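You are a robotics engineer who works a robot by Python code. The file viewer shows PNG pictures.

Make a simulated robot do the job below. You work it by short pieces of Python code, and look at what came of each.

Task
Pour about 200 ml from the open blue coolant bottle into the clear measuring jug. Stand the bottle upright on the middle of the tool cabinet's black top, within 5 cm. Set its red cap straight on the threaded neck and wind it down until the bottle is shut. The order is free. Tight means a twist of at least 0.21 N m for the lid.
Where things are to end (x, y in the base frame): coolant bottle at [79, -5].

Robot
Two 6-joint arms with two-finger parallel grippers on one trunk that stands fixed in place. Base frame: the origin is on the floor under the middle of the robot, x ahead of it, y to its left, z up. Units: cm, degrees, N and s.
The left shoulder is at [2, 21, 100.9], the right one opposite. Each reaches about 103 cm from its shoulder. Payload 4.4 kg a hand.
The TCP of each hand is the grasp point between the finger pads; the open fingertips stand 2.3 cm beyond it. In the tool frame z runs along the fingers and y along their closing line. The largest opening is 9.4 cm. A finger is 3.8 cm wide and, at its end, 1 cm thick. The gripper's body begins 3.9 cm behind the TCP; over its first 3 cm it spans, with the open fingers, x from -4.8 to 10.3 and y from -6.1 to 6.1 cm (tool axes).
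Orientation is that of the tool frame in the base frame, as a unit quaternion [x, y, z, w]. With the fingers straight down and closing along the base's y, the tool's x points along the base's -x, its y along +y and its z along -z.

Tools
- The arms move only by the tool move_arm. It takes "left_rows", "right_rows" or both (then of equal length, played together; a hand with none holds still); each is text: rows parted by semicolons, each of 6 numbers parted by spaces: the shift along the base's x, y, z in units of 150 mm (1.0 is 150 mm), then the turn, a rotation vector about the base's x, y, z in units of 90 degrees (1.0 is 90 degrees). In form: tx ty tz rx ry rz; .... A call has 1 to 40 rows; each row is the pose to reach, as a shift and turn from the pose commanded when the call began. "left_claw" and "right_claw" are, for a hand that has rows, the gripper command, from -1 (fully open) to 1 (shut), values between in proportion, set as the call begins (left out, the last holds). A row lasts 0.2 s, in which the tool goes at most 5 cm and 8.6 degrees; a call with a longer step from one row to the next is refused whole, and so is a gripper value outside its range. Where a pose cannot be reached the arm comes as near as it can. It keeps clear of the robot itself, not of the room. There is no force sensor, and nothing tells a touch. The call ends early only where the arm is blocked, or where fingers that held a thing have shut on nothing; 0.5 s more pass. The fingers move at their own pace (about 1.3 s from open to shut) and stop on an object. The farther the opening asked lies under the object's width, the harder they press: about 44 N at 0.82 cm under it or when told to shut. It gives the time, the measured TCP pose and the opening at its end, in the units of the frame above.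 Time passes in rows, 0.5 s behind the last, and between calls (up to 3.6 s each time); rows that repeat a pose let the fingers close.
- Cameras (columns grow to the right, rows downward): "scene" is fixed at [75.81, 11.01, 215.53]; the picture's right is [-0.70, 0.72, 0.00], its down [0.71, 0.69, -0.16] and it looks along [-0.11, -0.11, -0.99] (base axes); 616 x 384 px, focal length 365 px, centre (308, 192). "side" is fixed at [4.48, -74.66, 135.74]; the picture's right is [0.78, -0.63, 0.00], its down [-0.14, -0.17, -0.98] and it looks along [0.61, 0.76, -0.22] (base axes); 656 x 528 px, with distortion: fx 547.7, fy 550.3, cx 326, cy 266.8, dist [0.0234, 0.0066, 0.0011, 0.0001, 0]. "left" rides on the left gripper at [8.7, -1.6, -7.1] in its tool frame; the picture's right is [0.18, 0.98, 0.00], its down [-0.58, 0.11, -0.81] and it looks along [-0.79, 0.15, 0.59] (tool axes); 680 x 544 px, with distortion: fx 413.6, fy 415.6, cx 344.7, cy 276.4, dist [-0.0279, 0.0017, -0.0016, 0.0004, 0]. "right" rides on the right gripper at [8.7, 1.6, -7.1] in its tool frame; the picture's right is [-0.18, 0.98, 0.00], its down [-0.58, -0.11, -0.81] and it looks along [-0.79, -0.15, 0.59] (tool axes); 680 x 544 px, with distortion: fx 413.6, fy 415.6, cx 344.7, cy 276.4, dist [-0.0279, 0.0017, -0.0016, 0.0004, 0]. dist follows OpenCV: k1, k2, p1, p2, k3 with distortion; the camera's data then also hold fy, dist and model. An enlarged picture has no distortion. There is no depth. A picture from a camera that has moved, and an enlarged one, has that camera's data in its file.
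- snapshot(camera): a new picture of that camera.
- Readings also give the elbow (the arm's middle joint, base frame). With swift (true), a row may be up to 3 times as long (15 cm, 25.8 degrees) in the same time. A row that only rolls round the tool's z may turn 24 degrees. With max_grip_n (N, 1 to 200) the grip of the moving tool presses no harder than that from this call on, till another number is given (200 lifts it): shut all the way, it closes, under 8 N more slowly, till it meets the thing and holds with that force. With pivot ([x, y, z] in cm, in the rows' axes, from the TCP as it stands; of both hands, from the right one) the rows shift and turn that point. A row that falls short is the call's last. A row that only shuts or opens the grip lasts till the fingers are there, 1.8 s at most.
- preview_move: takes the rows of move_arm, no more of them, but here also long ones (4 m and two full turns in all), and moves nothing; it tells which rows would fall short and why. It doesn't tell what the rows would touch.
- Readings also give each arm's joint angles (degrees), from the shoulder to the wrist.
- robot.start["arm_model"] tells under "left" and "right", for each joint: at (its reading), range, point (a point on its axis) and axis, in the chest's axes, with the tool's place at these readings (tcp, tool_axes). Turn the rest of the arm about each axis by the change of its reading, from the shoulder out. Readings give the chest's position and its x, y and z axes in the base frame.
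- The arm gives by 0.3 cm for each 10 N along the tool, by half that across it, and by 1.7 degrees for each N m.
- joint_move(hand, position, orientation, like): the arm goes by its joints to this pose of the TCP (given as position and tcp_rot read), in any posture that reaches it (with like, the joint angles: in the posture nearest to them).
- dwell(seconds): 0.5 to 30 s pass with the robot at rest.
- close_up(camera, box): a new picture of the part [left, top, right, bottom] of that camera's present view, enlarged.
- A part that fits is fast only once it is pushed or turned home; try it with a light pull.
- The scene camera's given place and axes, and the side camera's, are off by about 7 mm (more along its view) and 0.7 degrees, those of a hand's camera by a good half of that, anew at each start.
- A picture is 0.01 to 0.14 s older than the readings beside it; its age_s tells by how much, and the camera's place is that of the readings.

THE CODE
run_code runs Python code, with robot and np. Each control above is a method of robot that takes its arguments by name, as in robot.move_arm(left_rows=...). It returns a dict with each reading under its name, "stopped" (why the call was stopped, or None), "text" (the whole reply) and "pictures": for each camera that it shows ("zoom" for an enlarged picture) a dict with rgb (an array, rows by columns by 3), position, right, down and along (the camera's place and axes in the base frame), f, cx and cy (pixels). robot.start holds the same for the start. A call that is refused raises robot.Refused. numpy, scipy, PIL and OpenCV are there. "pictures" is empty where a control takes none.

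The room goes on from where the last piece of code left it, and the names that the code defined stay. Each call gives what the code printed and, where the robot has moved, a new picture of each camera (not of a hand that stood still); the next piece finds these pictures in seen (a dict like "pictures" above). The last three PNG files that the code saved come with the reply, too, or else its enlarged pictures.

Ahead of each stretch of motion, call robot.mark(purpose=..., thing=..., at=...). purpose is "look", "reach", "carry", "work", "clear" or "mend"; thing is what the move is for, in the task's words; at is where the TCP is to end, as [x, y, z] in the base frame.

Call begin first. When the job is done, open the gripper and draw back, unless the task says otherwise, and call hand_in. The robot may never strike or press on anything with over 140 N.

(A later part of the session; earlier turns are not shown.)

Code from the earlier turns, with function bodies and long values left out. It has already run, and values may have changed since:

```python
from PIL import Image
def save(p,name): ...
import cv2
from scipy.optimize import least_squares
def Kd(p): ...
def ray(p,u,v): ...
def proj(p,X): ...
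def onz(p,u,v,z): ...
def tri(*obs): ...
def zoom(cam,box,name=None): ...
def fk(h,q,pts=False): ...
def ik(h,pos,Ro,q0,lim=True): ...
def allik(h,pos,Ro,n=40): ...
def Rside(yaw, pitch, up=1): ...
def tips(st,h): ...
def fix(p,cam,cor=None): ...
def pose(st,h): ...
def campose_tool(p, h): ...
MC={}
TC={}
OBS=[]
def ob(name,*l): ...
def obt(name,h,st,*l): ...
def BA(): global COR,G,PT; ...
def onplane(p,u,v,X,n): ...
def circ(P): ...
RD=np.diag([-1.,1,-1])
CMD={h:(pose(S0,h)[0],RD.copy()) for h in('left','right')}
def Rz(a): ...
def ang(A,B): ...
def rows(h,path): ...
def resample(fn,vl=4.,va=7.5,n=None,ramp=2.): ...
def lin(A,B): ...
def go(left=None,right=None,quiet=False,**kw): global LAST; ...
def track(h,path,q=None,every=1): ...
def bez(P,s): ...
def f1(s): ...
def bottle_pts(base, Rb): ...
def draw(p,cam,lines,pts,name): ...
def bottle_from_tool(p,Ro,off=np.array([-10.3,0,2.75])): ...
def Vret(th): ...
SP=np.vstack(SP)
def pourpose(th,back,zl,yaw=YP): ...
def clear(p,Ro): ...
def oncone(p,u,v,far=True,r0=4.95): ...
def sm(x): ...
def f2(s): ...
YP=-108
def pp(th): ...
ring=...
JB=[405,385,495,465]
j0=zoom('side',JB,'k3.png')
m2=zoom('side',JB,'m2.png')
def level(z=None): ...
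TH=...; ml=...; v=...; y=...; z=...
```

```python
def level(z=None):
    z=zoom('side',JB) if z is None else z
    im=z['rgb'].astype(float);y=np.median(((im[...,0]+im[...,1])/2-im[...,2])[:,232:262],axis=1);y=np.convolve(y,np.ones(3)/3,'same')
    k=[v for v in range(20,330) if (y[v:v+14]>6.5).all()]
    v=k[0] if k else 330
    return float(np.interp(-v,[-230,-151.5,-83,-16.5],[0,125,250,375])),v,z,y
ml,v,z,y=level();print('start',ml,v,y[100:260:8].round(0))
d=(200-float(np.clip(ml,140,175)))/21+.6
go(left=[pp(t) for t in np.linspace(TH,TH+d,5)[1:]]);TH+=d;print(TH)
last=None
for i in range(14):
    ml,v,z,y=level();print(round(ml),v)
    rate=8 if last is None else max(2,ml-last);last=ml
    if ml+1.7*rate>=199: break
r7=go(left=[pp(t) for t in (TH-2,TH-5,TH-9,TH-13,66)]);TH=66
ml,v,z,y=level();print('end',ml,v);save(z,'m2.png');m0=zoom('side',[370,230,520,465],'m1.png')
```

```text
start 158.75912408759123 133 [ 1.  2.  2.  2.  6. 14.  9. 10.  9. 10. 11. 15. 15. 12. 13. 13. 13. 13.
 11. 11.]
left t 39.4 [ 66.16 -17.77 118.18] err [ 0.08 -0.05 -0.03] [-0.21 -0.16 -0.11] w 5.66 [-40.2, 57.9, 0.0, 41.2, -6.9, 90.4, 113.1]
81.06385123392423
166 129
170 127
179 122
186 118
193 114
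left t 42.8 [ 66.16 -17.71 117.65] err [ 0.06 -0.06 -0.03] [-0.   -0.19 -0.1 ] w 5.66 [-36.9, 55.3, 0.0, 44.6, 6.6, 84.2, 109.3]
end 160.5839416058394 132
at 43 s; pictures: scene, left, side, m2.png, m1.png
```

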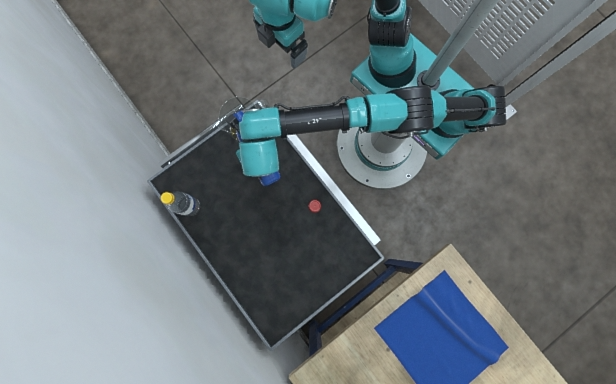

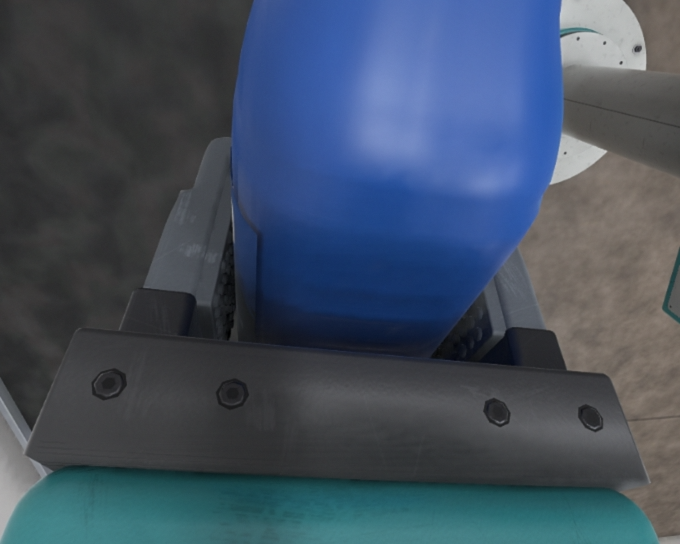

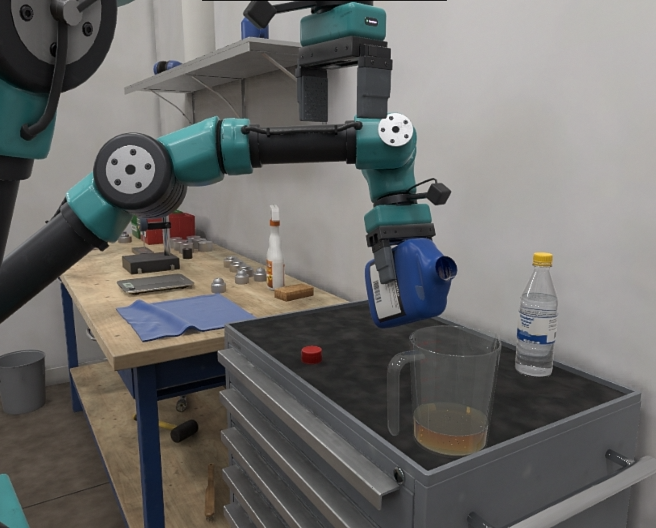

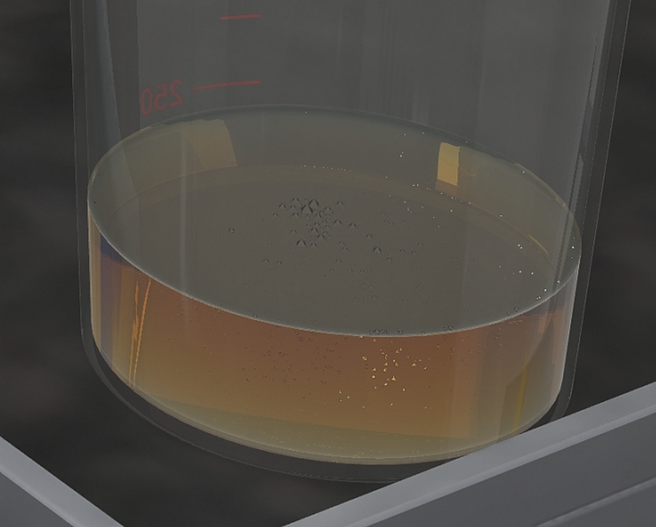

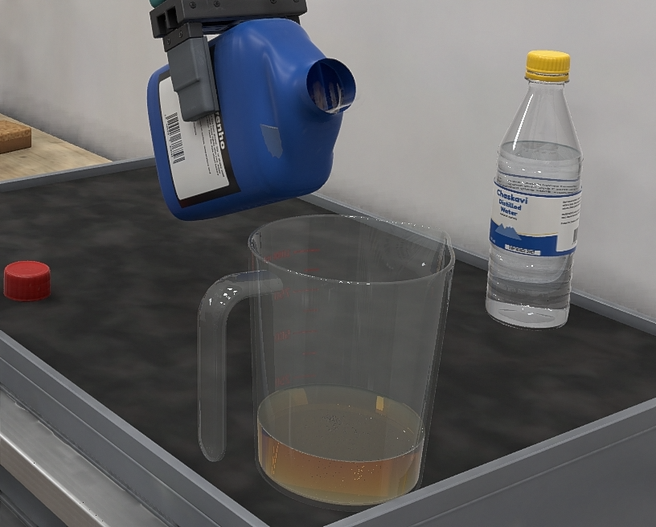

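```python
BT=np.array([76.0,-5.7]);RP=Rside(YP,0);PP=np.r_[BT,105.93]-2.8*RP[:,2]
A=CMD['left']
def f3(s):
    return bez([A[0],A[0]+[3,6,.5],PP+[0,0,10],PP+[0,0,.9]],s),Rside(YP,66*(1-np.clip(s/.85,0,1))**1.25)
path3=resample(f3,2.5,5.5,ramp=2.5)+[(PP+[0,0,dz],RP) for dz in(.5,.2,0)]
ql=track('left',path3,every=3);cl=[tuple(map(float,clear(*x))) for x in path3];print(cl)
tx=robot.preview_move(left_rows=rows('left',path3))['text'];print(tx)
CAP=PT['cap'].copy()
chk=[CMD['right'],(np.r_[CAP[:2],108],Rz(70)@RD),(np.r_[CAP[:2],98.5],Rz(70)@RD),(np.r_[CAP[:2],121],Rz(90)@RD),(np.r_[BT,120.9],Rz(179)@RD),(np.r_[BT,118],Rz(179)@RD),(np.r_[BT,117.5],Rz(90)@RD),(np.r_[BT,117.5],Rz(0)@RD),(np.r_[BT,117.5],Rz(-100)@RD),(np.r_[BT,117.5],Rz(-140)@RD)]
t2=robot.preview_move(left_rows=rows('left',[path3[-1]]*len(chk)),right_rows=rows('right',chk))['text'];print(t2)
if tx.startswith('every') and t2.startswith('every') and min(c[0] for c in cl)>1.2:
    robot.mark(purpose='carry',thing='coolant bottle',at=PP.round(1).tolist())
    r8=go(left=path3)
    n1=zoom('side',[290,230,470,375]);n2=zoom('scene',[240,185,344,250]);ml,v,z,y=level();save(z,'o3.png')
    bl=bottle_pts(*bottle_from_tool(*pose(r8,'left')))
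    draw(n1,'side',bl,[],'o1.png');draw(n2,'scene',bl[-2:],[CAP],'o2.png')
```

```text
0 [ 66.2 -17.5 117.7] [-0.13 -0.4  -0.91] [-36.6  54.9   0.   45.3   7.6  83.7 108.8] 0.0 elb [ 35.   6. 131.] wr [ 68. -10. 134.]
3 [ 67.7 -14.8 117.7] [-0.19 -0.59 -0.79] [-31.4  53.6   0.   45.7  20.1  82.2 102.4] 0.0 elb [ 36.  10. 131.] wr [ 71.  -4. 132.]
6 [ 70.1 -11.4 117.2] [-0.25 -0.77 -0.59] [-24.6  54.4   0.   43.8  35.2  84.   95. ] 0.0 elb [ 39.  13. 129.] wr [ 74.   2. 128.]
9 [ 72.8  -7.9 115.7] [-0.29 -0.89 -0.36] [-17.8  57.6   0.   40.   50.1  88.4  89.3] 0.0 elb [ 42.  16. 126.] wr [ 78.   8. 122.]
12 [ 75.5  -4.6 112.7] [-0.31 -0.95 -0.09] [-11.4  63.3   0.   35.3  64.7  93.9  85.4] 0.0 elb [ 45.  19. 120.] wr [ 81.  12. 114.]
15 [ 76.9  -3.  107.3] [-0.31 -0.95 -0.  ] [-8.1 68.4  0.  33.2 69.  96.4 81.9] 0.0 elb [ 47.  20. 116.] wr [ 82.  14. 107.]
18 [ 76.9  -3.  106.1] [-0.31 -0.95 -0.  ] [-7.9 69.   0.  33.6 68.9 96.2 80.8] 0.0 elb [ 47.  20. 115.] wr [ 82.  14. 106.]
19 [ 76.9  -3.  105.9] [-0.31 -0.95 -0.  ] [-7.8 69.1  0.  33.6 68.8 96.2 80.6] 0.0 elb [ 47.  20. 115.] wr [ 82.  14. 106.]
[(1.67, 105.4), (2.24, 105.2), (3.21, 104.8), (4.29, 104.5), (5.43, 104.2), (6.63, 104.0), (7.88, 103.7), (9.17, 103.5), (10.47, 103.3), (11.77, 103.0), (13.02, 102.7), (14.23, 102.3), (15.37, 101.7), (16.45, 100.5), (17.13, 98.4), (17.29, 97.0), (17.31, 96.6), (17.33, 96.2), (17.35, 95.9), (17.36, 95.7)]
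every row is in reach
every row is in reach
left t 47.0 [ 77.02  -3.01 106.07] err [0.15 0.03 0.14] [ 0.23 -0.04  0.05] w 5.66 [-7.9, 69.2, 0.0, 33.1, 68.7, 96.3, 81.0]
at 47 s; pictures: scene, left, side, o3.png, o1.png, o2.png
```

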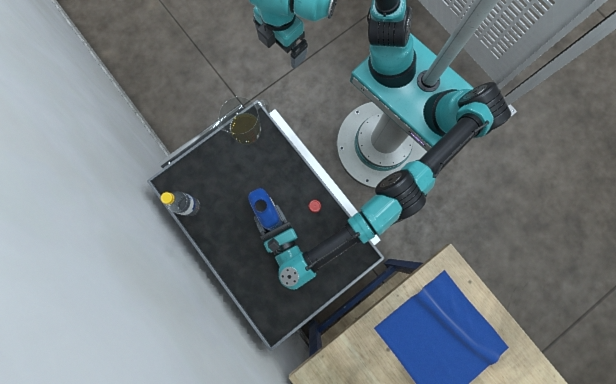

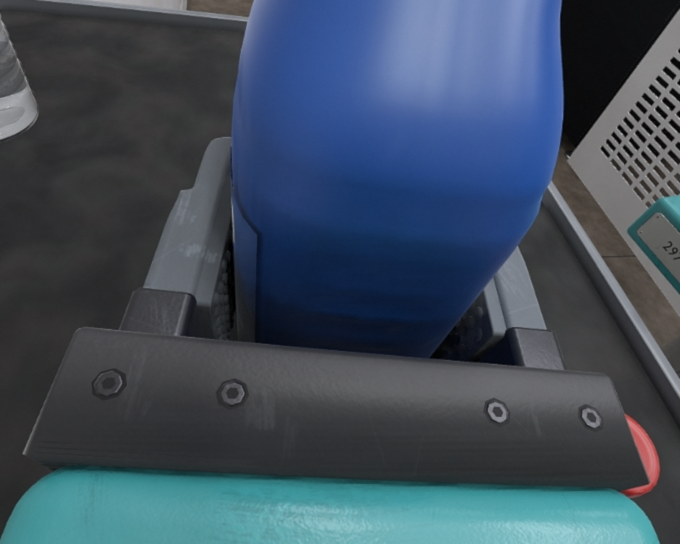

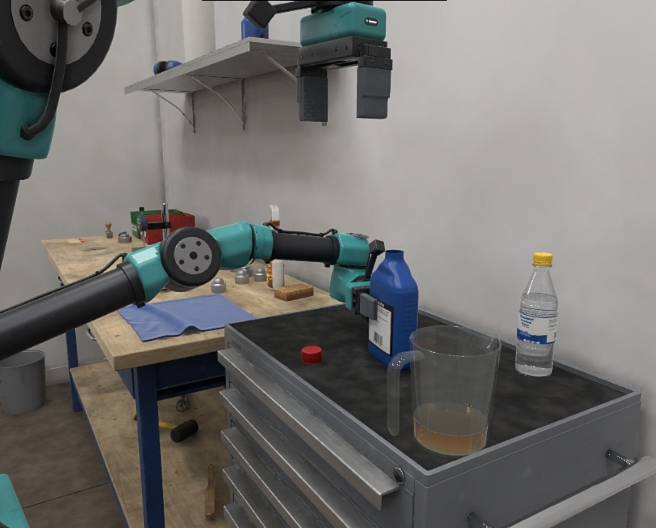

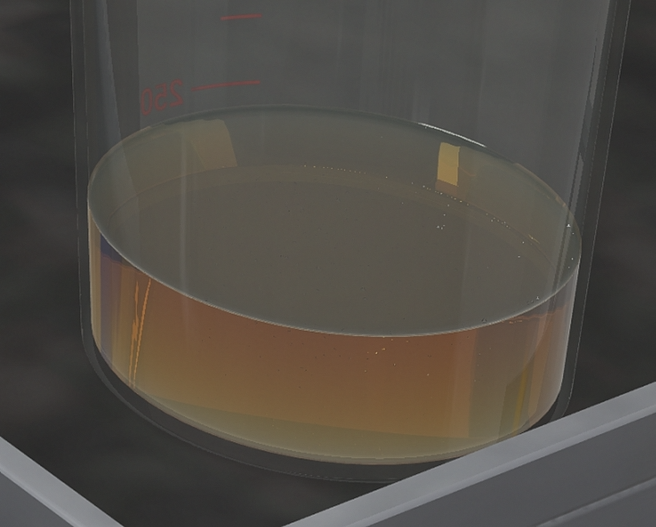

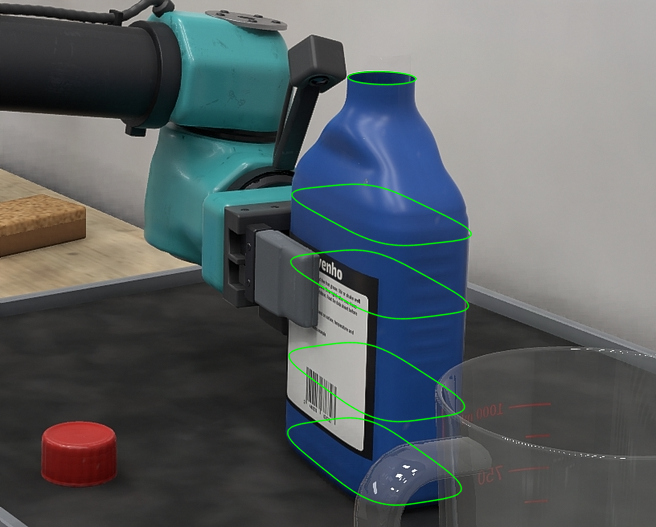

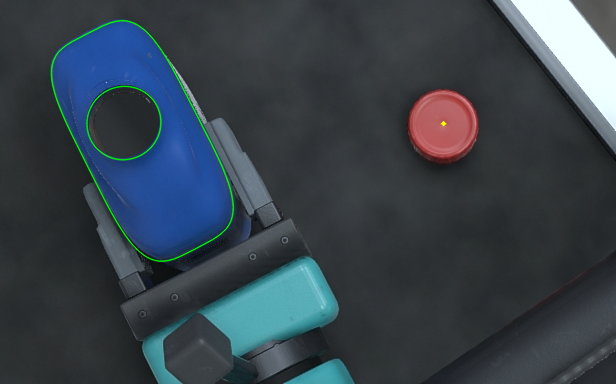

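```python
S8=r8;P8=dict(seen)
nk_side=zoom('side',[350,215,438,286]);nk_scene=zoom('scene',[235,189,287,221]);nk_right=robot.snapshot(camera='right')['pictures']['right']
A=CMD['right'];HC=np.r_[CAP[:2],103.5]
def f4(s): return bez([A[0],[56,-8,135],HC+[0,0,16],HC],s),Rz(70*sm(s/.85))@RD
path4=resample(f4,4.2,7.5,ramp=2.5);track('right',path4,every=3)
tx=robot.preview_move(right_rows=rows('right',path4))['text'];print(tx)
if tx.startswith('every'):
    robot.mark(purpose='reach',thing='red cap',at=[64.0,3.7,98.5])
    r9=go(right=path4,right_claw=-.38)
    q1_=zoom('side',[265,270,375,380]);q2_=robot.snapshot(camera='right')['pictures']['right']
    cl=[ring(CAP,1.95,97.84),ring(CAP,1.95,95.72)];tp=[v for k,v in tips(r9,'right').items() if k[2]==0]
    draw(q1_,'side',cl,tp,'o1.png');draw(q2_,'right',cl,tp,'o2.png')
```

```text
0 [ 47.5 -23.7 140.8] [ 0.  0. -1.] [-28.6   9.7   0.   75.2 -18.1 104.4  25.4] 0.0 elb [ 12. -31. 146.] wr [ 48. -24. 158.]
3 [ 52.  -15.7 136.7] [ 0.  0. -1.] [-32.   16.9   0.   75.1 -17.1  98.6  22.3] 0.0 elb [ 17. -27. 145.] wr [ 52. -16. 154.]
6 [ 56.5  -8.2 130.6] [ 0.  0. -1.] [-33.8  25.    0.   75.2 -16.6  91.2   5.7] 0.0 elb [ 22. -23. 144.] wr [ 56.  -8. 148.]
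9 [ 59.9  -2.7 123.8] [ 0.  0. -1.] [-34.2  31.9   0.   76.  -16.6  83.9 -12.7] 0.0 elb [ 25. -19. 142.] wr [ 60.  -3. 142.]
12 [ 62.9   2.  114.1] [ 0.  0. -1.] [-33.4  39.7   0.   78.8 -17.4  73.6 -28.4] 0.0 elb [ 30. -15. 138.] wr [ 63.   2. 132.]
15 [ 64.    3.6 104.3] [ 0.  0. -1.] [-31.6  45.2   0.   84.4 -19.2  62.6 -27.7] 0.0 elb [ 33. -14. 136.] wr [ 64.   4. 122.]
16 [ 64.    3.6 103.5] [ 0.  0. -1.] [-31.4  45.6   0.   85.  -19.4  61.7 -27.5] 0.0 elb [ 33. -13. 135.] wr [ 64.   4. 121.]
every row is in reach
right t 50.9 [ 63.95   3.65 103.57] err [-0.06  0.    0.07] [-0.16  0.03 -0.2 ] w 6.49 [-31.4, 45.5, 0.0, 84.9, -19.3, 61.9, -27.3]
at 51 s; pictures: scene, right, left, side, o1.png, o2.png
```

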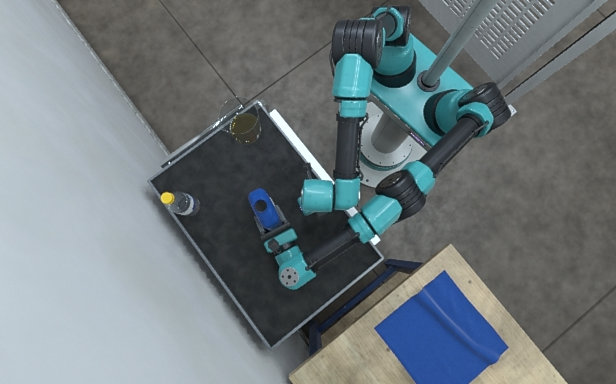

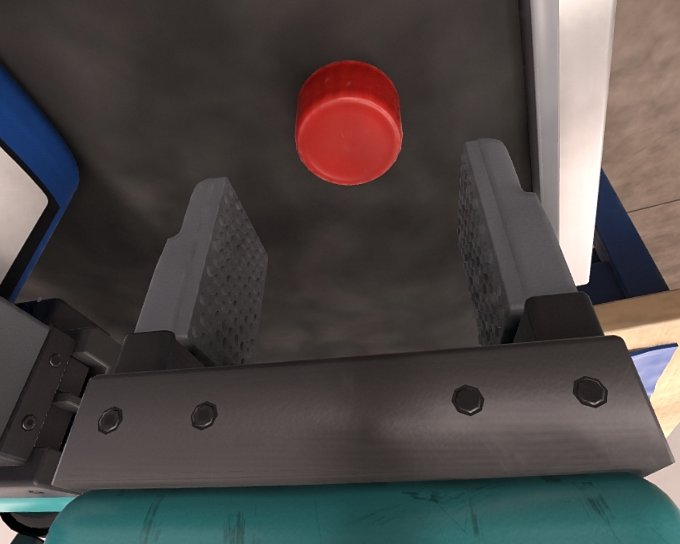

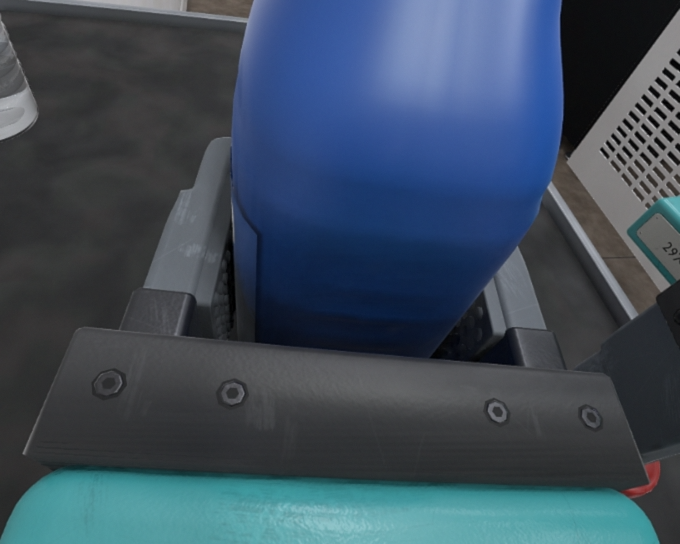

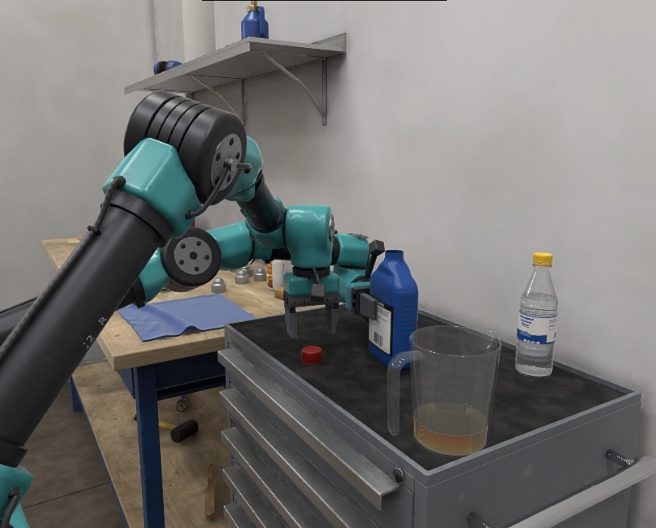

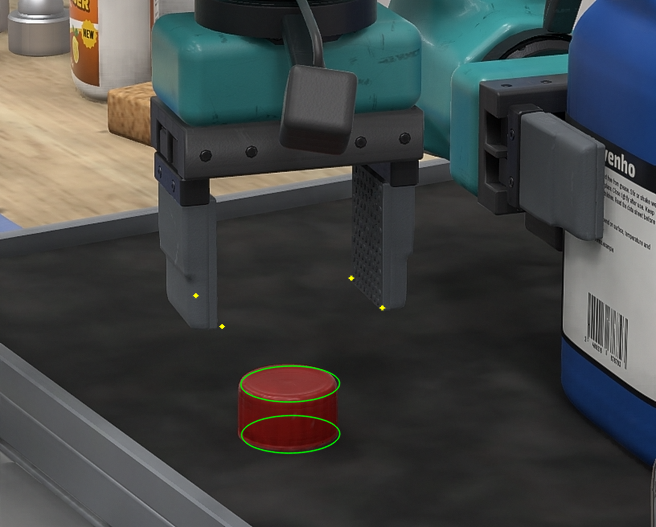

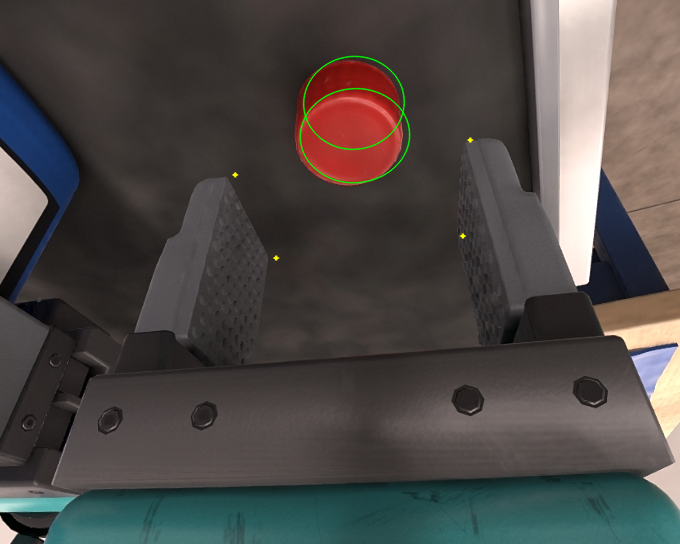

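```python
S9=r9
def nominal(p,h,pp_=np.zeros(3),Ro=np.eye(3)):
    q=dict(p);q['position']=pp_+Ro@TC[h];q['right'],q['down'],q['along']=(Ro@MC[h]).T;return q
print(MC['right'].T.round(3))
for h in MC:
    if MC[h][1,0]<0: MC[h][:,:2]*=-1
print(MC['right'].T.round(3),MC['left'].T.round(3))
OBS=[(nm,cam,(nominal(p,cam,*pose(t[1],cam)) if t is not None and cam==t[0] else p),u,v,t) for nm,cam,p,u,v,t in OBS]
for nm,uv in[(('pad',1,-1),(227,176.5)),(('pad',-1,-1),(268,257)),(('pad',1,1),(465,141)),(('pad',-1,1),(457,235))]:
    obt(nm,'right',S9,('right',nominal(q2_,'right',*pose(S9,'right')),*uv))
for nm,uv in [(('scr',1,1),(206,155)),(('scr',1,0),(251,151)),(('scr',-1,0),(361,142.5)),(('scr',-1,1),(404,139)),(('pad',1,1),(218,327)),(('pad',1,-1),(383,309))]:
    obt(nm,'right',S9,('side',q1_,*uv))
for nm,uv in [(('scr',1,1),(285,240)),(('scr',1,0),(252,257)),(('scr',-1,0),(175,297)),(('scr',-1,1),(142,314))]:
    obt(nm,'left',S8,('scene',n2,*uv))
ob('cap',('right',q2_,348.5,139))
ob('neck2',('side',n1,381,78),('scene',n2,124,123))
BA()
def capfit(p,z0):
    f=fix(nominal(p,'right'),'right');im=p['rgb'].astype(int);m=((im[...,0]-im[...,1])>40).astype(np.uint8)
    c=max(cv2.findContours(m,cv2.RETR_EXTERNAL,cv2.CHAIN_APPROX_NONE)[0],key=len)[::3,0].astype(float)
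    def res(x):
        P=np.vstack([ring(x,1.95,x[2]),ring(x,1.95,x[2]-x[3]+.15),ring(x,1.8,x[2]-x[3])]);hull=cv2.convexHull(proj(f,P).astype(np.float32))
        return [cv2.pointPolygonTest(hull,(u,v),True)-.3 for u,v in c]
    s=least_squares(res,[0.01,0.01,z0,2.15],diff_step=None,jac='3-point',x_scale=1,loss='soft_l1') if False else least_squares(lambda y:res(y-10),np.array([0,0,z0,2.15])+10,diff_step=1e-3,loss='soft_l1')
    return (s.x-10).round(2),np.std(s.fun).round(2)
print('cap in tool (x,y,zbottom,h)',capfit(q2_,7.8))
```

```text
[[-0.184  0.983  0.   ]
 [-0.581 -0.109 -0.807]
 [-0.793 -0.148  0.591]]
[[-0.184  0.983  0.   ]
 [-0.581 -0.109 -0.807]
 [-0.793 -0.148  0.591]] [[ 0.184  0.983  0.   ]
 [-0.581  0.109 -0.807]
 [-0.793  0.148  0.591]]
('pad', 1, 1) right [-2.3  0.2] 1.5
scene [ 0.2   0.01 -0.01 -0.17  0.2  -0.43]
side [ 0.08 -0.08 -0.14  0.03  0.03  0.06]
left [ 0.05 -0.08 -0.04  0.31 -0.16 -0.16]
right [-0.25 -0.2  -0.04 -0.14  0.37 -0.27]
[ 1.84  2.21  2.58 -4.8   2.13  3.89]
cFL [104.94  25.09  97.15] [0.44 0.18 0.38]
cFR [ 96.38 -41.75  96.92] [0.32 0.16 0.24]
cNL [60.48 31.19 96.54] [0.11 0.14 0.23]
cNR [ 51.54 -35.82  96.56] [0.15 0.12 0.17]
cap [64.01  3.61 97.95] [0.05 0.06 0.1 ]
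jugb [ 61.58 -31.11  96.17] [0.11 0.09 0.13]
neck [ 85.63  11.16 116.89] [0.1  0.09 0.11]
neck2 [ 76.17  -5.61 116.89] [0.1  0.1  0.11]
spout [ 68.73 -32.58 110.51] [0.14 0.11 0.21]
wcap [ 92.53 -25.37 117.28] [0.25 0.15 0.18]
cap in tool (x,y,zbottom,h) (array([-0.16, -0.11,  7.72,  2.24]), np.float64(0.58))
at 51 s; pictures: none, as the robot has not moved
```

```python
GC=np.array([64.08,3.70,98.68]);RC=CMD['right'][1]
go(right=resample(lin(CMD['right'],(GC,RC)),1.8))
r10=go(right=[(GC,RC)],right_claw=1,max_grip_n=30)
q1_=zoom('side',[265,290,375,380],'o1.png');q2_=robot.snapshot(camera='right')['pictures']['right']
```

```text
right t 52.4 [64.04  3.74 98.76] err [-0.04  0.04  0.08] [-0.13  0.19 -0.2 ] w 6.49 [-30.3, 48.1, 0.0, 87.8, -20.7, 56.5, -26.1]
right t 53.5 [64.06  3.73 98.81] err [-0.02  0.03  0.13] [-0.13  0.19 -0.2 ] w 3.83 [-30.3, 48.1, 0.0, 87.8, -20.7, 56.6, -26.1]
at 54 s; pictures: scene, right, left, side, o1.png
```

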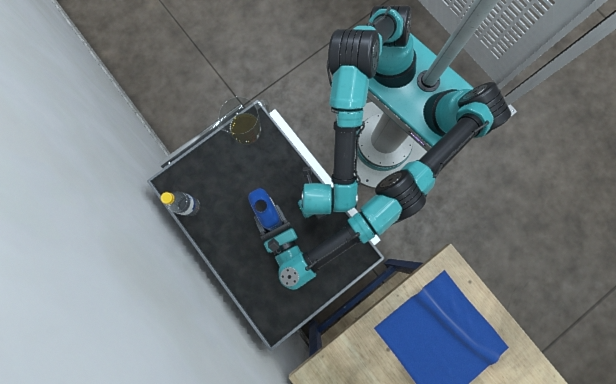

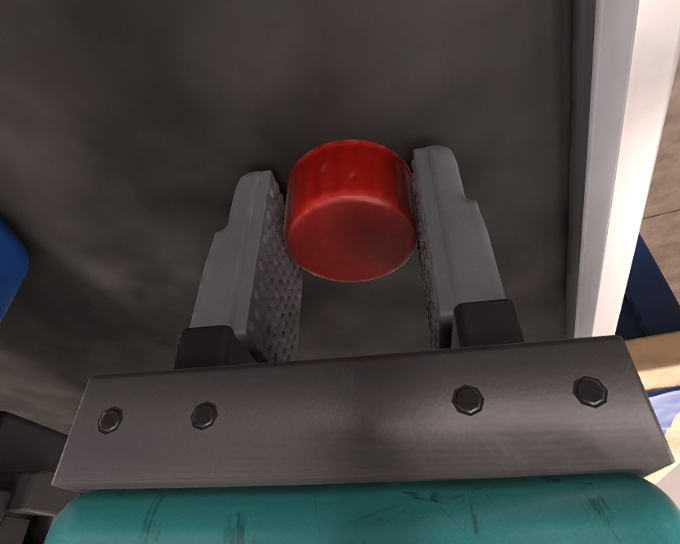

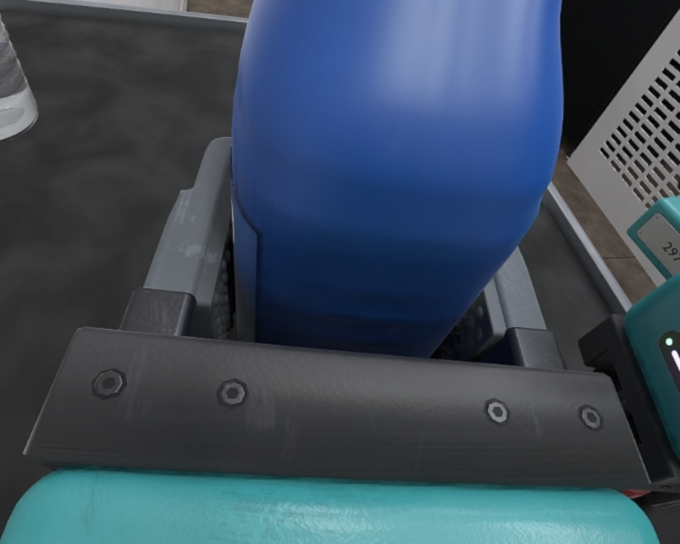

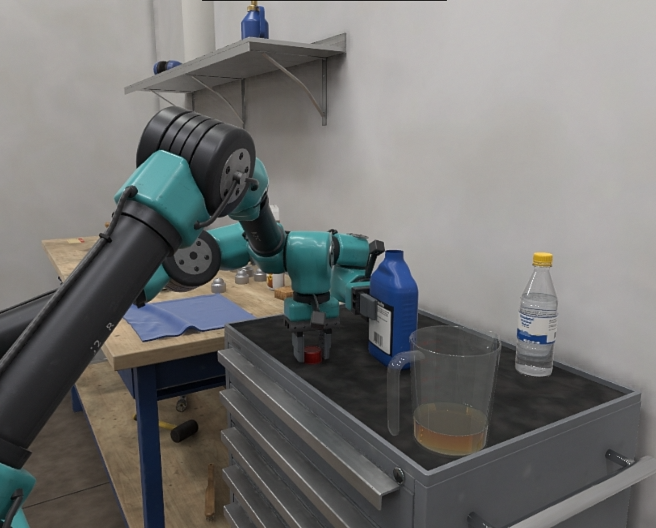

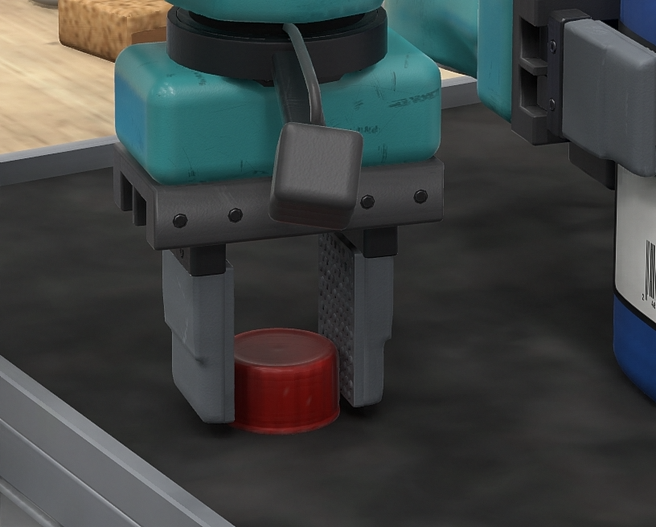

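```python
S10=r10;cf,_=capfit(q2_,2.9);print('cap in tool',cf,_)
NK=PT['neck2'].copy();Y0=186;A=CMD['right']
HN=np.r_[NK[:2],120.7]-np.r_[(Rz(Y0)@RD@np.r_[cf[0],0,0])[:2],0]
def f5(s): return bez([A[0],A[0]+[0,0,17],[65.5,2.5,126.5],HN],s),Rz(70+(Y0-70)*np.clip((s-.06)/.94,0,1))@RD
path5=resample(f5,3.5,8,ramp=2);track('right',path5,every=3)
pl,Rl=CMD['left'];BW=pl+SP@Rl.T
from scipy.spatial import cKDTree
kt=cKDTree(BW);hp=np.vstack([ring([0,0],1.95,cf[2]),[[sx*1.9,sy*2.95,2.3] for sx in(-1,0,1) for sy in(-1,1)],[[x,y,z] for x in(8,12.5) for y in(0,3.5) for z in(-6,-10)],[[x,y,-3.9] for x in(-4.8,2.6) for y in(-5.5,0,5.5)]])
cl=[round(float(kt.query(p+hp@Ro.T)[0].min()),1) for p,Ro in path5];print(cl)
tx=robot.preview_move(right_rows=rows('right',path5))['text'];print(tx)
if tx.startswith('every') and min(cl)>.6:
    robot.mark(purpose='carry',thing='red cap',at=[76.2,-5.6,118.5])
    r11=go(right=path5)
    s1=zoom('side',[350,205,438,276],'o1.png');s2=robot.snapshot(camera='right')['pictures']['right'];s3=zoom('right',[240,60,460,300],'o2.png')
    print(capfit(s2,2.9))
```

```text
cap in tool [-1.17 -0.38  4.64  3.  ] 5.49
0 [64.1  3.7 99.5] [ 0.  0. -1.] [-30.4  47.6   0.   87.5 -20.6  57.1 -26.4] 0.0 elb [ 34. -13. 134.] wr [ 64.   4. 117.]
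3 [ 64.3   3.5 107.7] [ 0.  0. -1.] [-32.3  44.1   0.   80.9 -18.4  67.  -44.9] 0.0 elb [ 32. -14. 136.] wr [ 64.   4. 125.]
6 [ 65.2   2.9 114.7] [ 0.  0. -1.] [-33.2  42.9   0.   71.9 -17.1  77.  -70.4] 0.0 elb [ 31. -14. 137.] wr [ 65.   3. 133.]
9 [ 67.1   1.5 119.7] [ 0.  0. -1.] [-32.7  44.3   0.   61.3 -16.8  85.7 -96.7] 0.0 elb [ 32. -13. 136.] wr [ 67.   2. 137.]
12 [ 70.3  -0.7 122.1] [ 0.  0. -1.] [ -30.5   48.6    0.    48.3  -17.2   93.5 -124.3] 0.0 elb [ 35. -12. 134.] wr [ 70.  -1. 140.]
15 [ 75.2  -4.1 121.6] [ 0.  0. -1.] [ -26.5   59.     0.    25.6  -18.4  103.9 -154.9] 0.0 elb [ 40. -10. 127.] wr [ 75.  -4. 139.]
17 [ 77.3  -5.5 120.7] [ 0.  0. -1.] [ -24.9   64.4    0.    14.7  -19.4  107.5 -166.1] 0.6 elb [ 42.  -9. 123.] wr [ 77.  -6. 138.]
[5.9, 5.8, 5.5, 5.3, 5.8, 6.8, 7.0, 7.1, 7.4, 7.1, 6.4, 5.4, 4.0, 2.4, 0.8, 0.3, 0.1, 0.1]
right hand would fall short: row 17, 18 (row 17: the arm is stretched; short by 0.8 cm and 2.0 degrees; no clear posture reaches the last pose from here; it does with the tool turned by [23.0, -19.0, 0.0] degrees about the base axes)
at 54 s; pictures: scene, side
```

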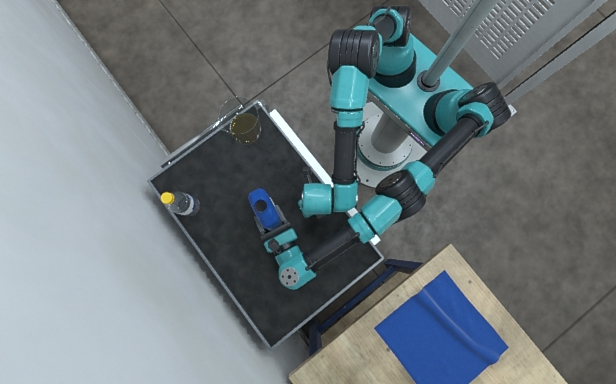

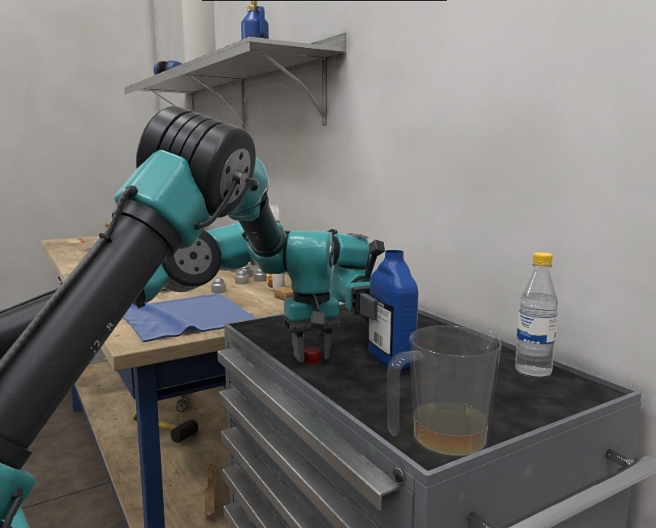

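```python
def capfit(p,z0):
    f=fix(nominal(p,'right'),'right');im=cv2.GaussianBlur(p['rgb'],(3,3),0).astype(float);m=((im[...,0]>1.55*im[...,1])&(im[...,0]-im[...,1]>18)).astype(np.uint8)
    c=max(cv2.findContours(m,cv2.RETR_EXTERNAL,cv2.CHAIN_APPROX_NONE)[0],key=cv2.contourArea)[::3,0].astype(float)
    def res(x):
        P=np.vstack([ring(x,1.95,x[2]),ring(x,1.95,x[2]-x[3]+.15),ring(x,1.8,x[2]-x[3])]);hull=cv2.convexHull(proj(f,P).astype(np.float32))
        return [cv2.pointPolygonTest(hull,(u,v),True)-.3 for u,v in c]
    s=least_squares(lambda y:res(y-10),np.array([0,0,z0,2.15])+10,diff_step=1e-3,loss='soft_l1')
    return (s.x-10).round(2),np.std(s.fun).round(2)
cf,er=capfit(q2_,2.9);print(cf,er)
assert er<1.5 and abs(cf[0])<.3 and abs(cf[2]-2.95)<.3
HN=np.r_[NK[:2],120.7]
path5=resample(f5,3.5,8,ramp=2)
hp[:73,2]=3.0
cl=[round(float(kt.query(p+hp@Ro.T)[0].min()),1) for p,Ro in path5];print(cl)
tx=robot.preview_move(right_rows=rows('right',path5))['text'];print(tx)
if tx.startswith('every') and min(cl)>.6:
    robot.mark(purpose='carry',thing='red cap',at=[76.2,-5.6,118.5])
    r11=go(right=path5)
    s1=zoom('side',[350,205,438,276],'o1.png');s2=robot.snapshot(camera='right')['pictures']['right'];s3=zoom('right',[240,60,460,300],'o2.png')
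    print(capfit(s2,2.9))
```

```text
[-0.27 -0.12  3.39  2.48] 1.16
Traceback (most recent call last):
  File "code29", line 11, in <module>
    assert er<1.5 and abs(cf[0])<.3 and abs(cf[2]-2.95)<.3
           ^^^^^^^^^^^^^^^^^^^^^^^^^^^^^^^^^^^^^^^^^^^^^^^
AssertionError
at 54 s; pictures: none, as the robot has not moved
```

```python
zc=zoom('right',[250,110,470,300]);fz=nominal(zc,'right')
draw(fz,'right',[ring([0,0],1.95,2.98),ring([0,0],1.95,.98),ring([0,0],1.8,.83)],[np.array([sx*1.84,sy*1.915,2.21]) for sx in(-1,1) for sy in(-1,1)],'o1.png')
p,Ro=pose(S10,'right')
draw(q1_,'side',[p+ring([0,0],r_,z_)@Ro.T for r_,z_ in((1.95,2.98),(1.8,.83))],[p+Ro@np.array([sx*1.84,sy*1.915,2.21]) for sx in(-1,1) for sy in(-1,1)],'o2.png')
```

```text
at 54 s; pictures: o1.png, o2.png
```

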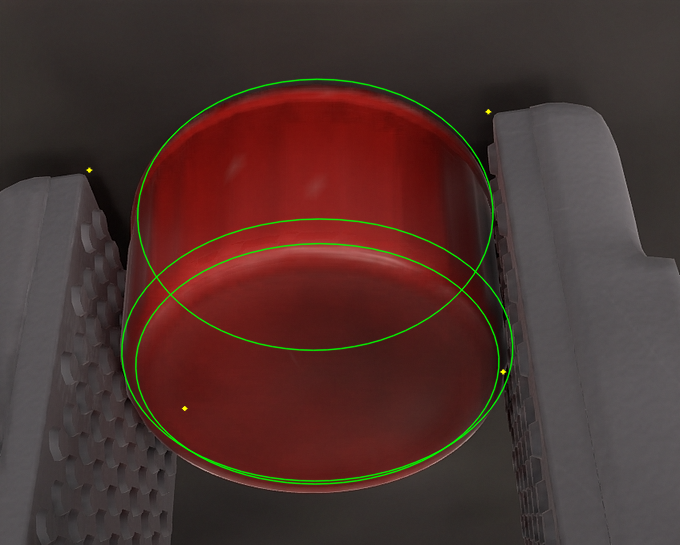

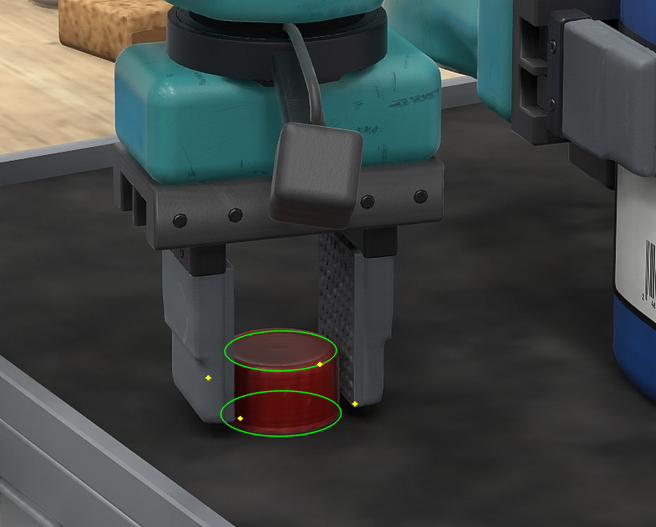

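```python
HN=np.r_[NK[:2],120.6]
path5=resample(f5,3.5,8,ramp=2)
hp[:73,2]=2.9
cl=[round(float(kt.query(p+hp@Ro.T)[0].min()),1) for p,Ro in path5];print(cl)
tx=robot.preview_move(right_rows=rows('right',path5))['text'];print(tx)
if tx.startswith('every') and min(cl)>.6:
    robot.mark(purpose='carry',thing='red cap',at=[76.2,-5.6,118.5])
    r11=go(right=path5)
    s1=zoom('side',[350,205,438,276],'o1.png');s3=zoom('right',[240,60,460,300],'o2.png')
```

```text
[5.9, 5.8, 5.5, 5.3, 5.8, 6.8, 7.1, 7.1, 7.6, 7.7, 7.0, 6.0, 4.9, 3.7, 2.6, 1.9, 1.3, 1.0]
every row is in reach
right t 57.6 [ 75.84  -5.52 121.09] err [-0.33  0.09  0.49] [ 0.01 -0.11  0.3 ] w 3.83 [-25.3, 59.7, 0.0, 24.2, -18.7, 104.1, -164.3]
at 58 s; pictures: scene, right, left, side, o1.png, o2.png
```

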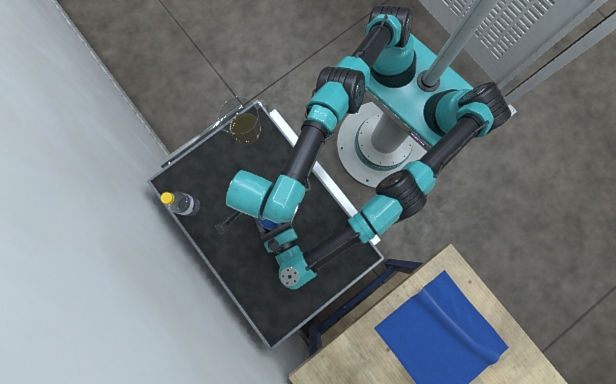

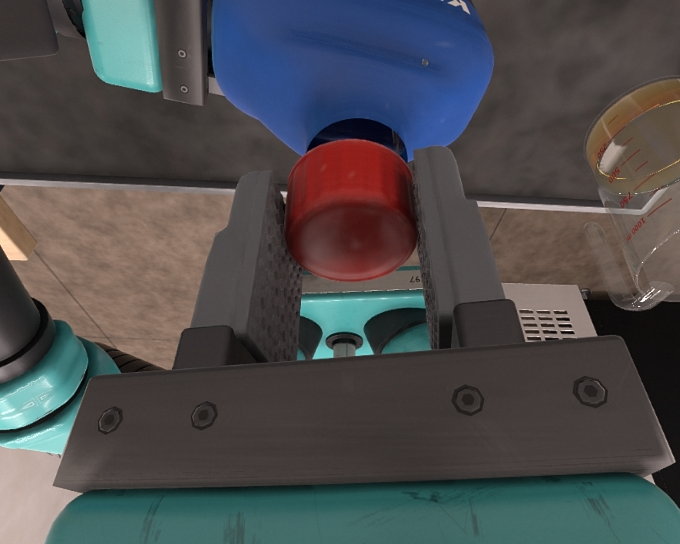

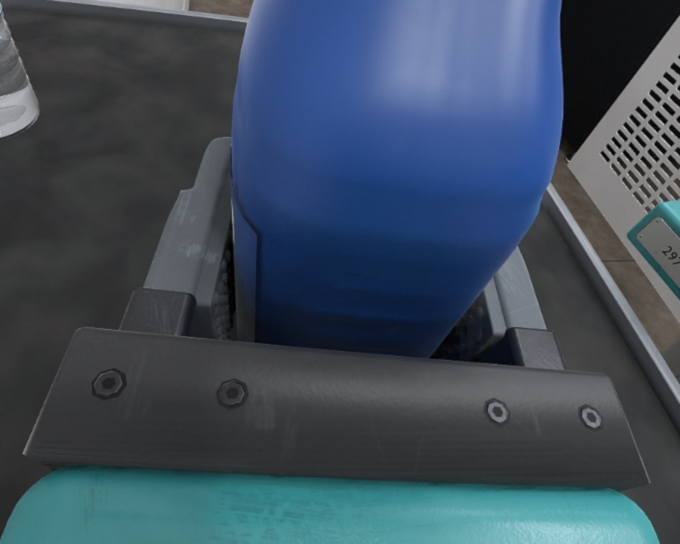

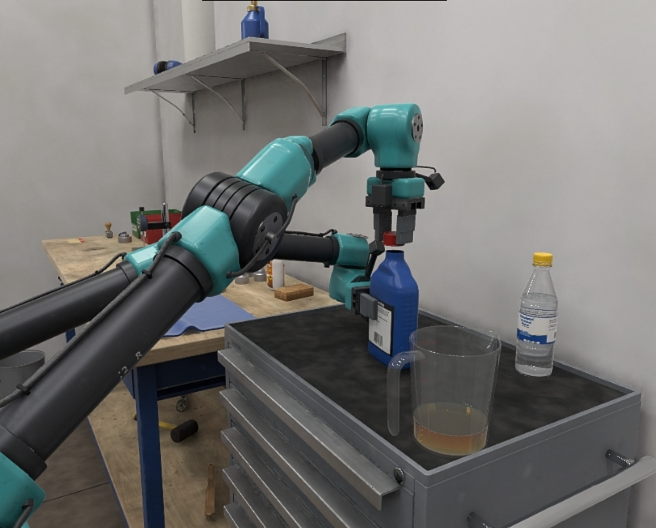

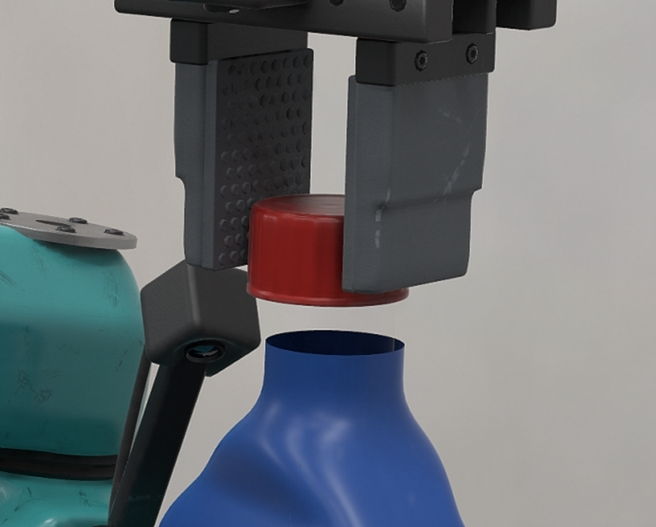

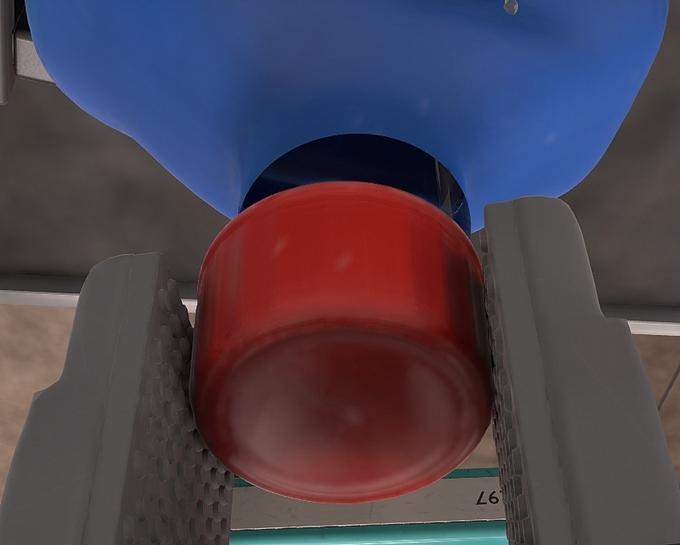

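```python
rr=robot.close_up(camera='side',box=[350,205,438,276]);print(rr['text']);s1=rr['pictures']['zoom'];s3=zoom('right',[240,60,460,300])
f=fix(nominal(s3,'right'),'right')
def cfix(P,r):
    P=np.array(P)[:,:2];s=least_squares(lambda c:np.linalg.norm(P-c,axis=1)-r,[0.,0.]);return s.x.round(2),np.abs(s.fun).max().round(2)
nk=[(242,203),(258,176),(290,150),(325,137),(360,133),(400,140),(435,158),(458,183),(469,210)]
cp=[(201,270),(215,238),(245,209),(290,188),(345,181),(400,190),(440,210),(470,238),(482,268)]
for z in(3.95,4.1,4.25): P=[onz(f,u,v,z) for u,v in nk];print('neck',z,circ(P),cfix(P,1.69))
P=[onz(f,u,v,2.86) for u,v in cp];print('cap',circ(P),cfix(P,1.96))
p,Ro=pose(r11,'right');print('neck in tool by base estimate',(Ro.T@(NK-p)).round(2))
draw(s1,'side',[p+ring([0,0],r_,z_)@Ro.T for r_,z_ in((1.95,2.88),(1.8,.73))]+[ring(NK,1.69,NK[2])],[],'o1.png');save(s3,'o2.png')
```

```text
7.46 times; it has an f, cx and cy of its own
neck 3.95 (array([0.21, 0.2 ]), np.float64(1.67)) (array([0.19, 0.2 ]), np.float64(0.01))
neck 4.1 (array([0.09, 0.19]), np.float64(1.69)) (array([0.1 , 0.19]), np.float64(0.0))
neck 4.25 (array([-0.02,  0.17]), np.float64(1.72)) (array([0.01, 0.18]), np.float64(0.02))
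cap (array([ 0.  , -0.02]), np.float64(1.98)) (array([ 0.03, -0.02]), np.float64(0.02))
neck in tool by base estimate [0.31 0.13 4.2 ]
at 58 s; pictures: o1.png, o2.png
```

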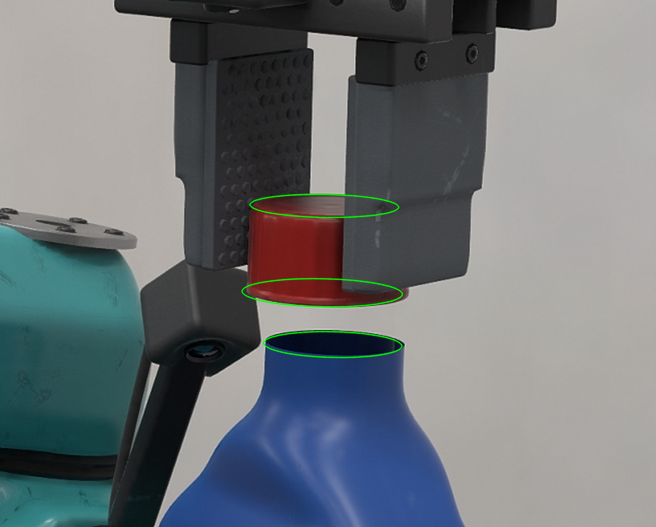

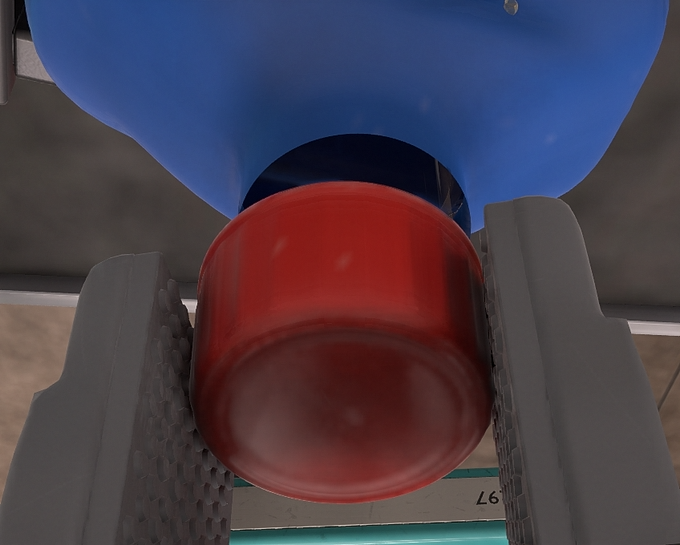

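```python
RN=CMD['right'][1];T=np.array([76.08,-5.75,120.03])
r12=go(right=[((CMD['right'][0]+T)/2,RN),(T,RN)])
s1=zoom('side',[350,205,438,276],'o1.png');s3=zoom('right',[240,60,460,300],'o2.png')
```

```text
right t 58.2 [ 75.92  -5.65 121.19] err [-0.16  0.1   1.16] [-0.19 -0.7   0.19] w 3.83 [-25.2, 58.2, 0.0, 27.4, -18.8, 102.1, -163.8]
at 58 s; pictures: scene, left, side, o1.png, o2.png
```

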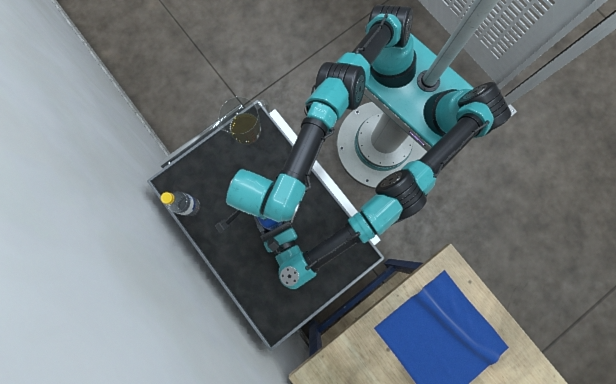

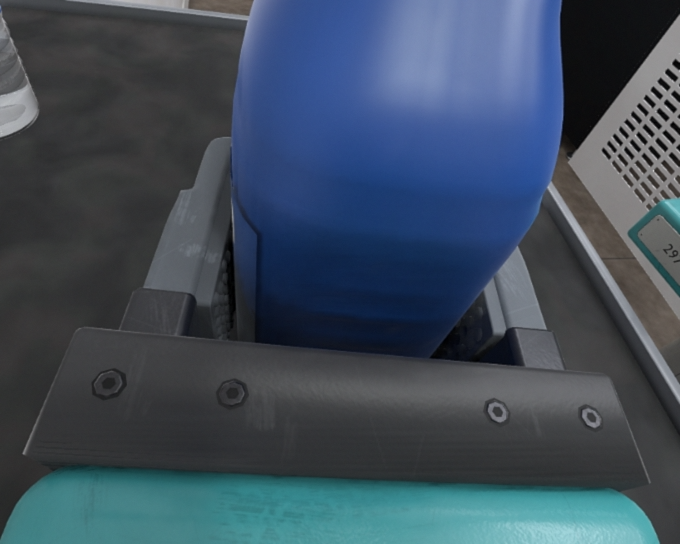

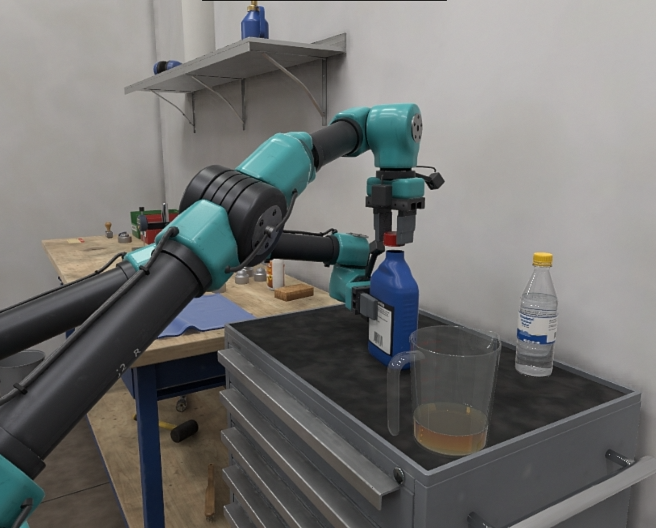

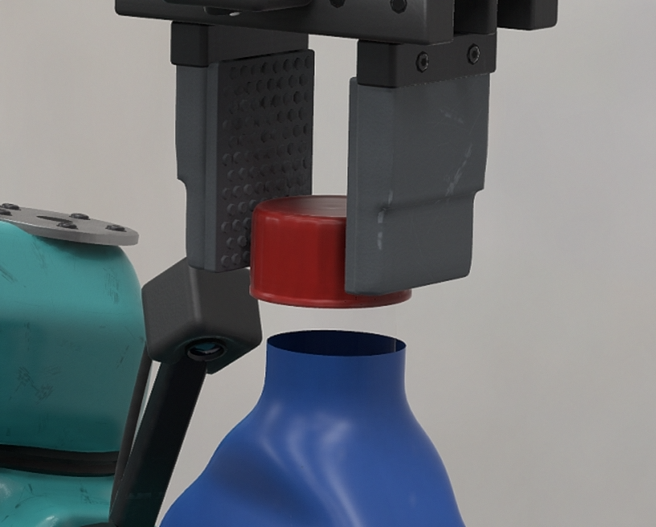

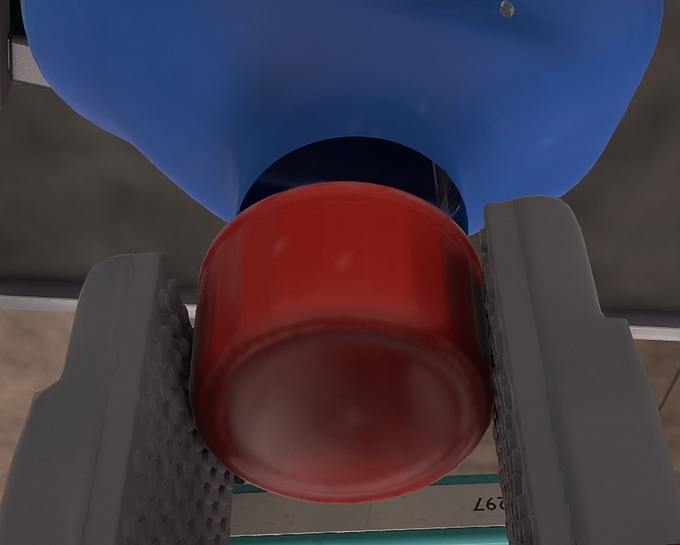

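```python
def enh(p,box,lo=None,k=2,gain=10):
    im=p['rgb'][box[1]:box[3],box[0]:box[2]].astype(float).mean(2);im=cv2.GaussianBlur(im,(0,0),1.)
    m=np.median(im[im>120]) if lo is None else lo
    return cv2.resize(np.clip(128+(im-m)*gain,0,255).astype(np.uint8),None,fx=k,fy=k,interpolation=cv2.INTER_CUBIC)
Image.fromarray(enh(nk_side,[200,80,480,330],gain=14)).save('o1.png')
Image.fromarray(enh(s1,[200,170,480,420],gain=14)).save('o2.png')
save(nk_side,'o3.png')
```

```text
at 58 s; pictures: o1.png, o2.png, o3.png
```

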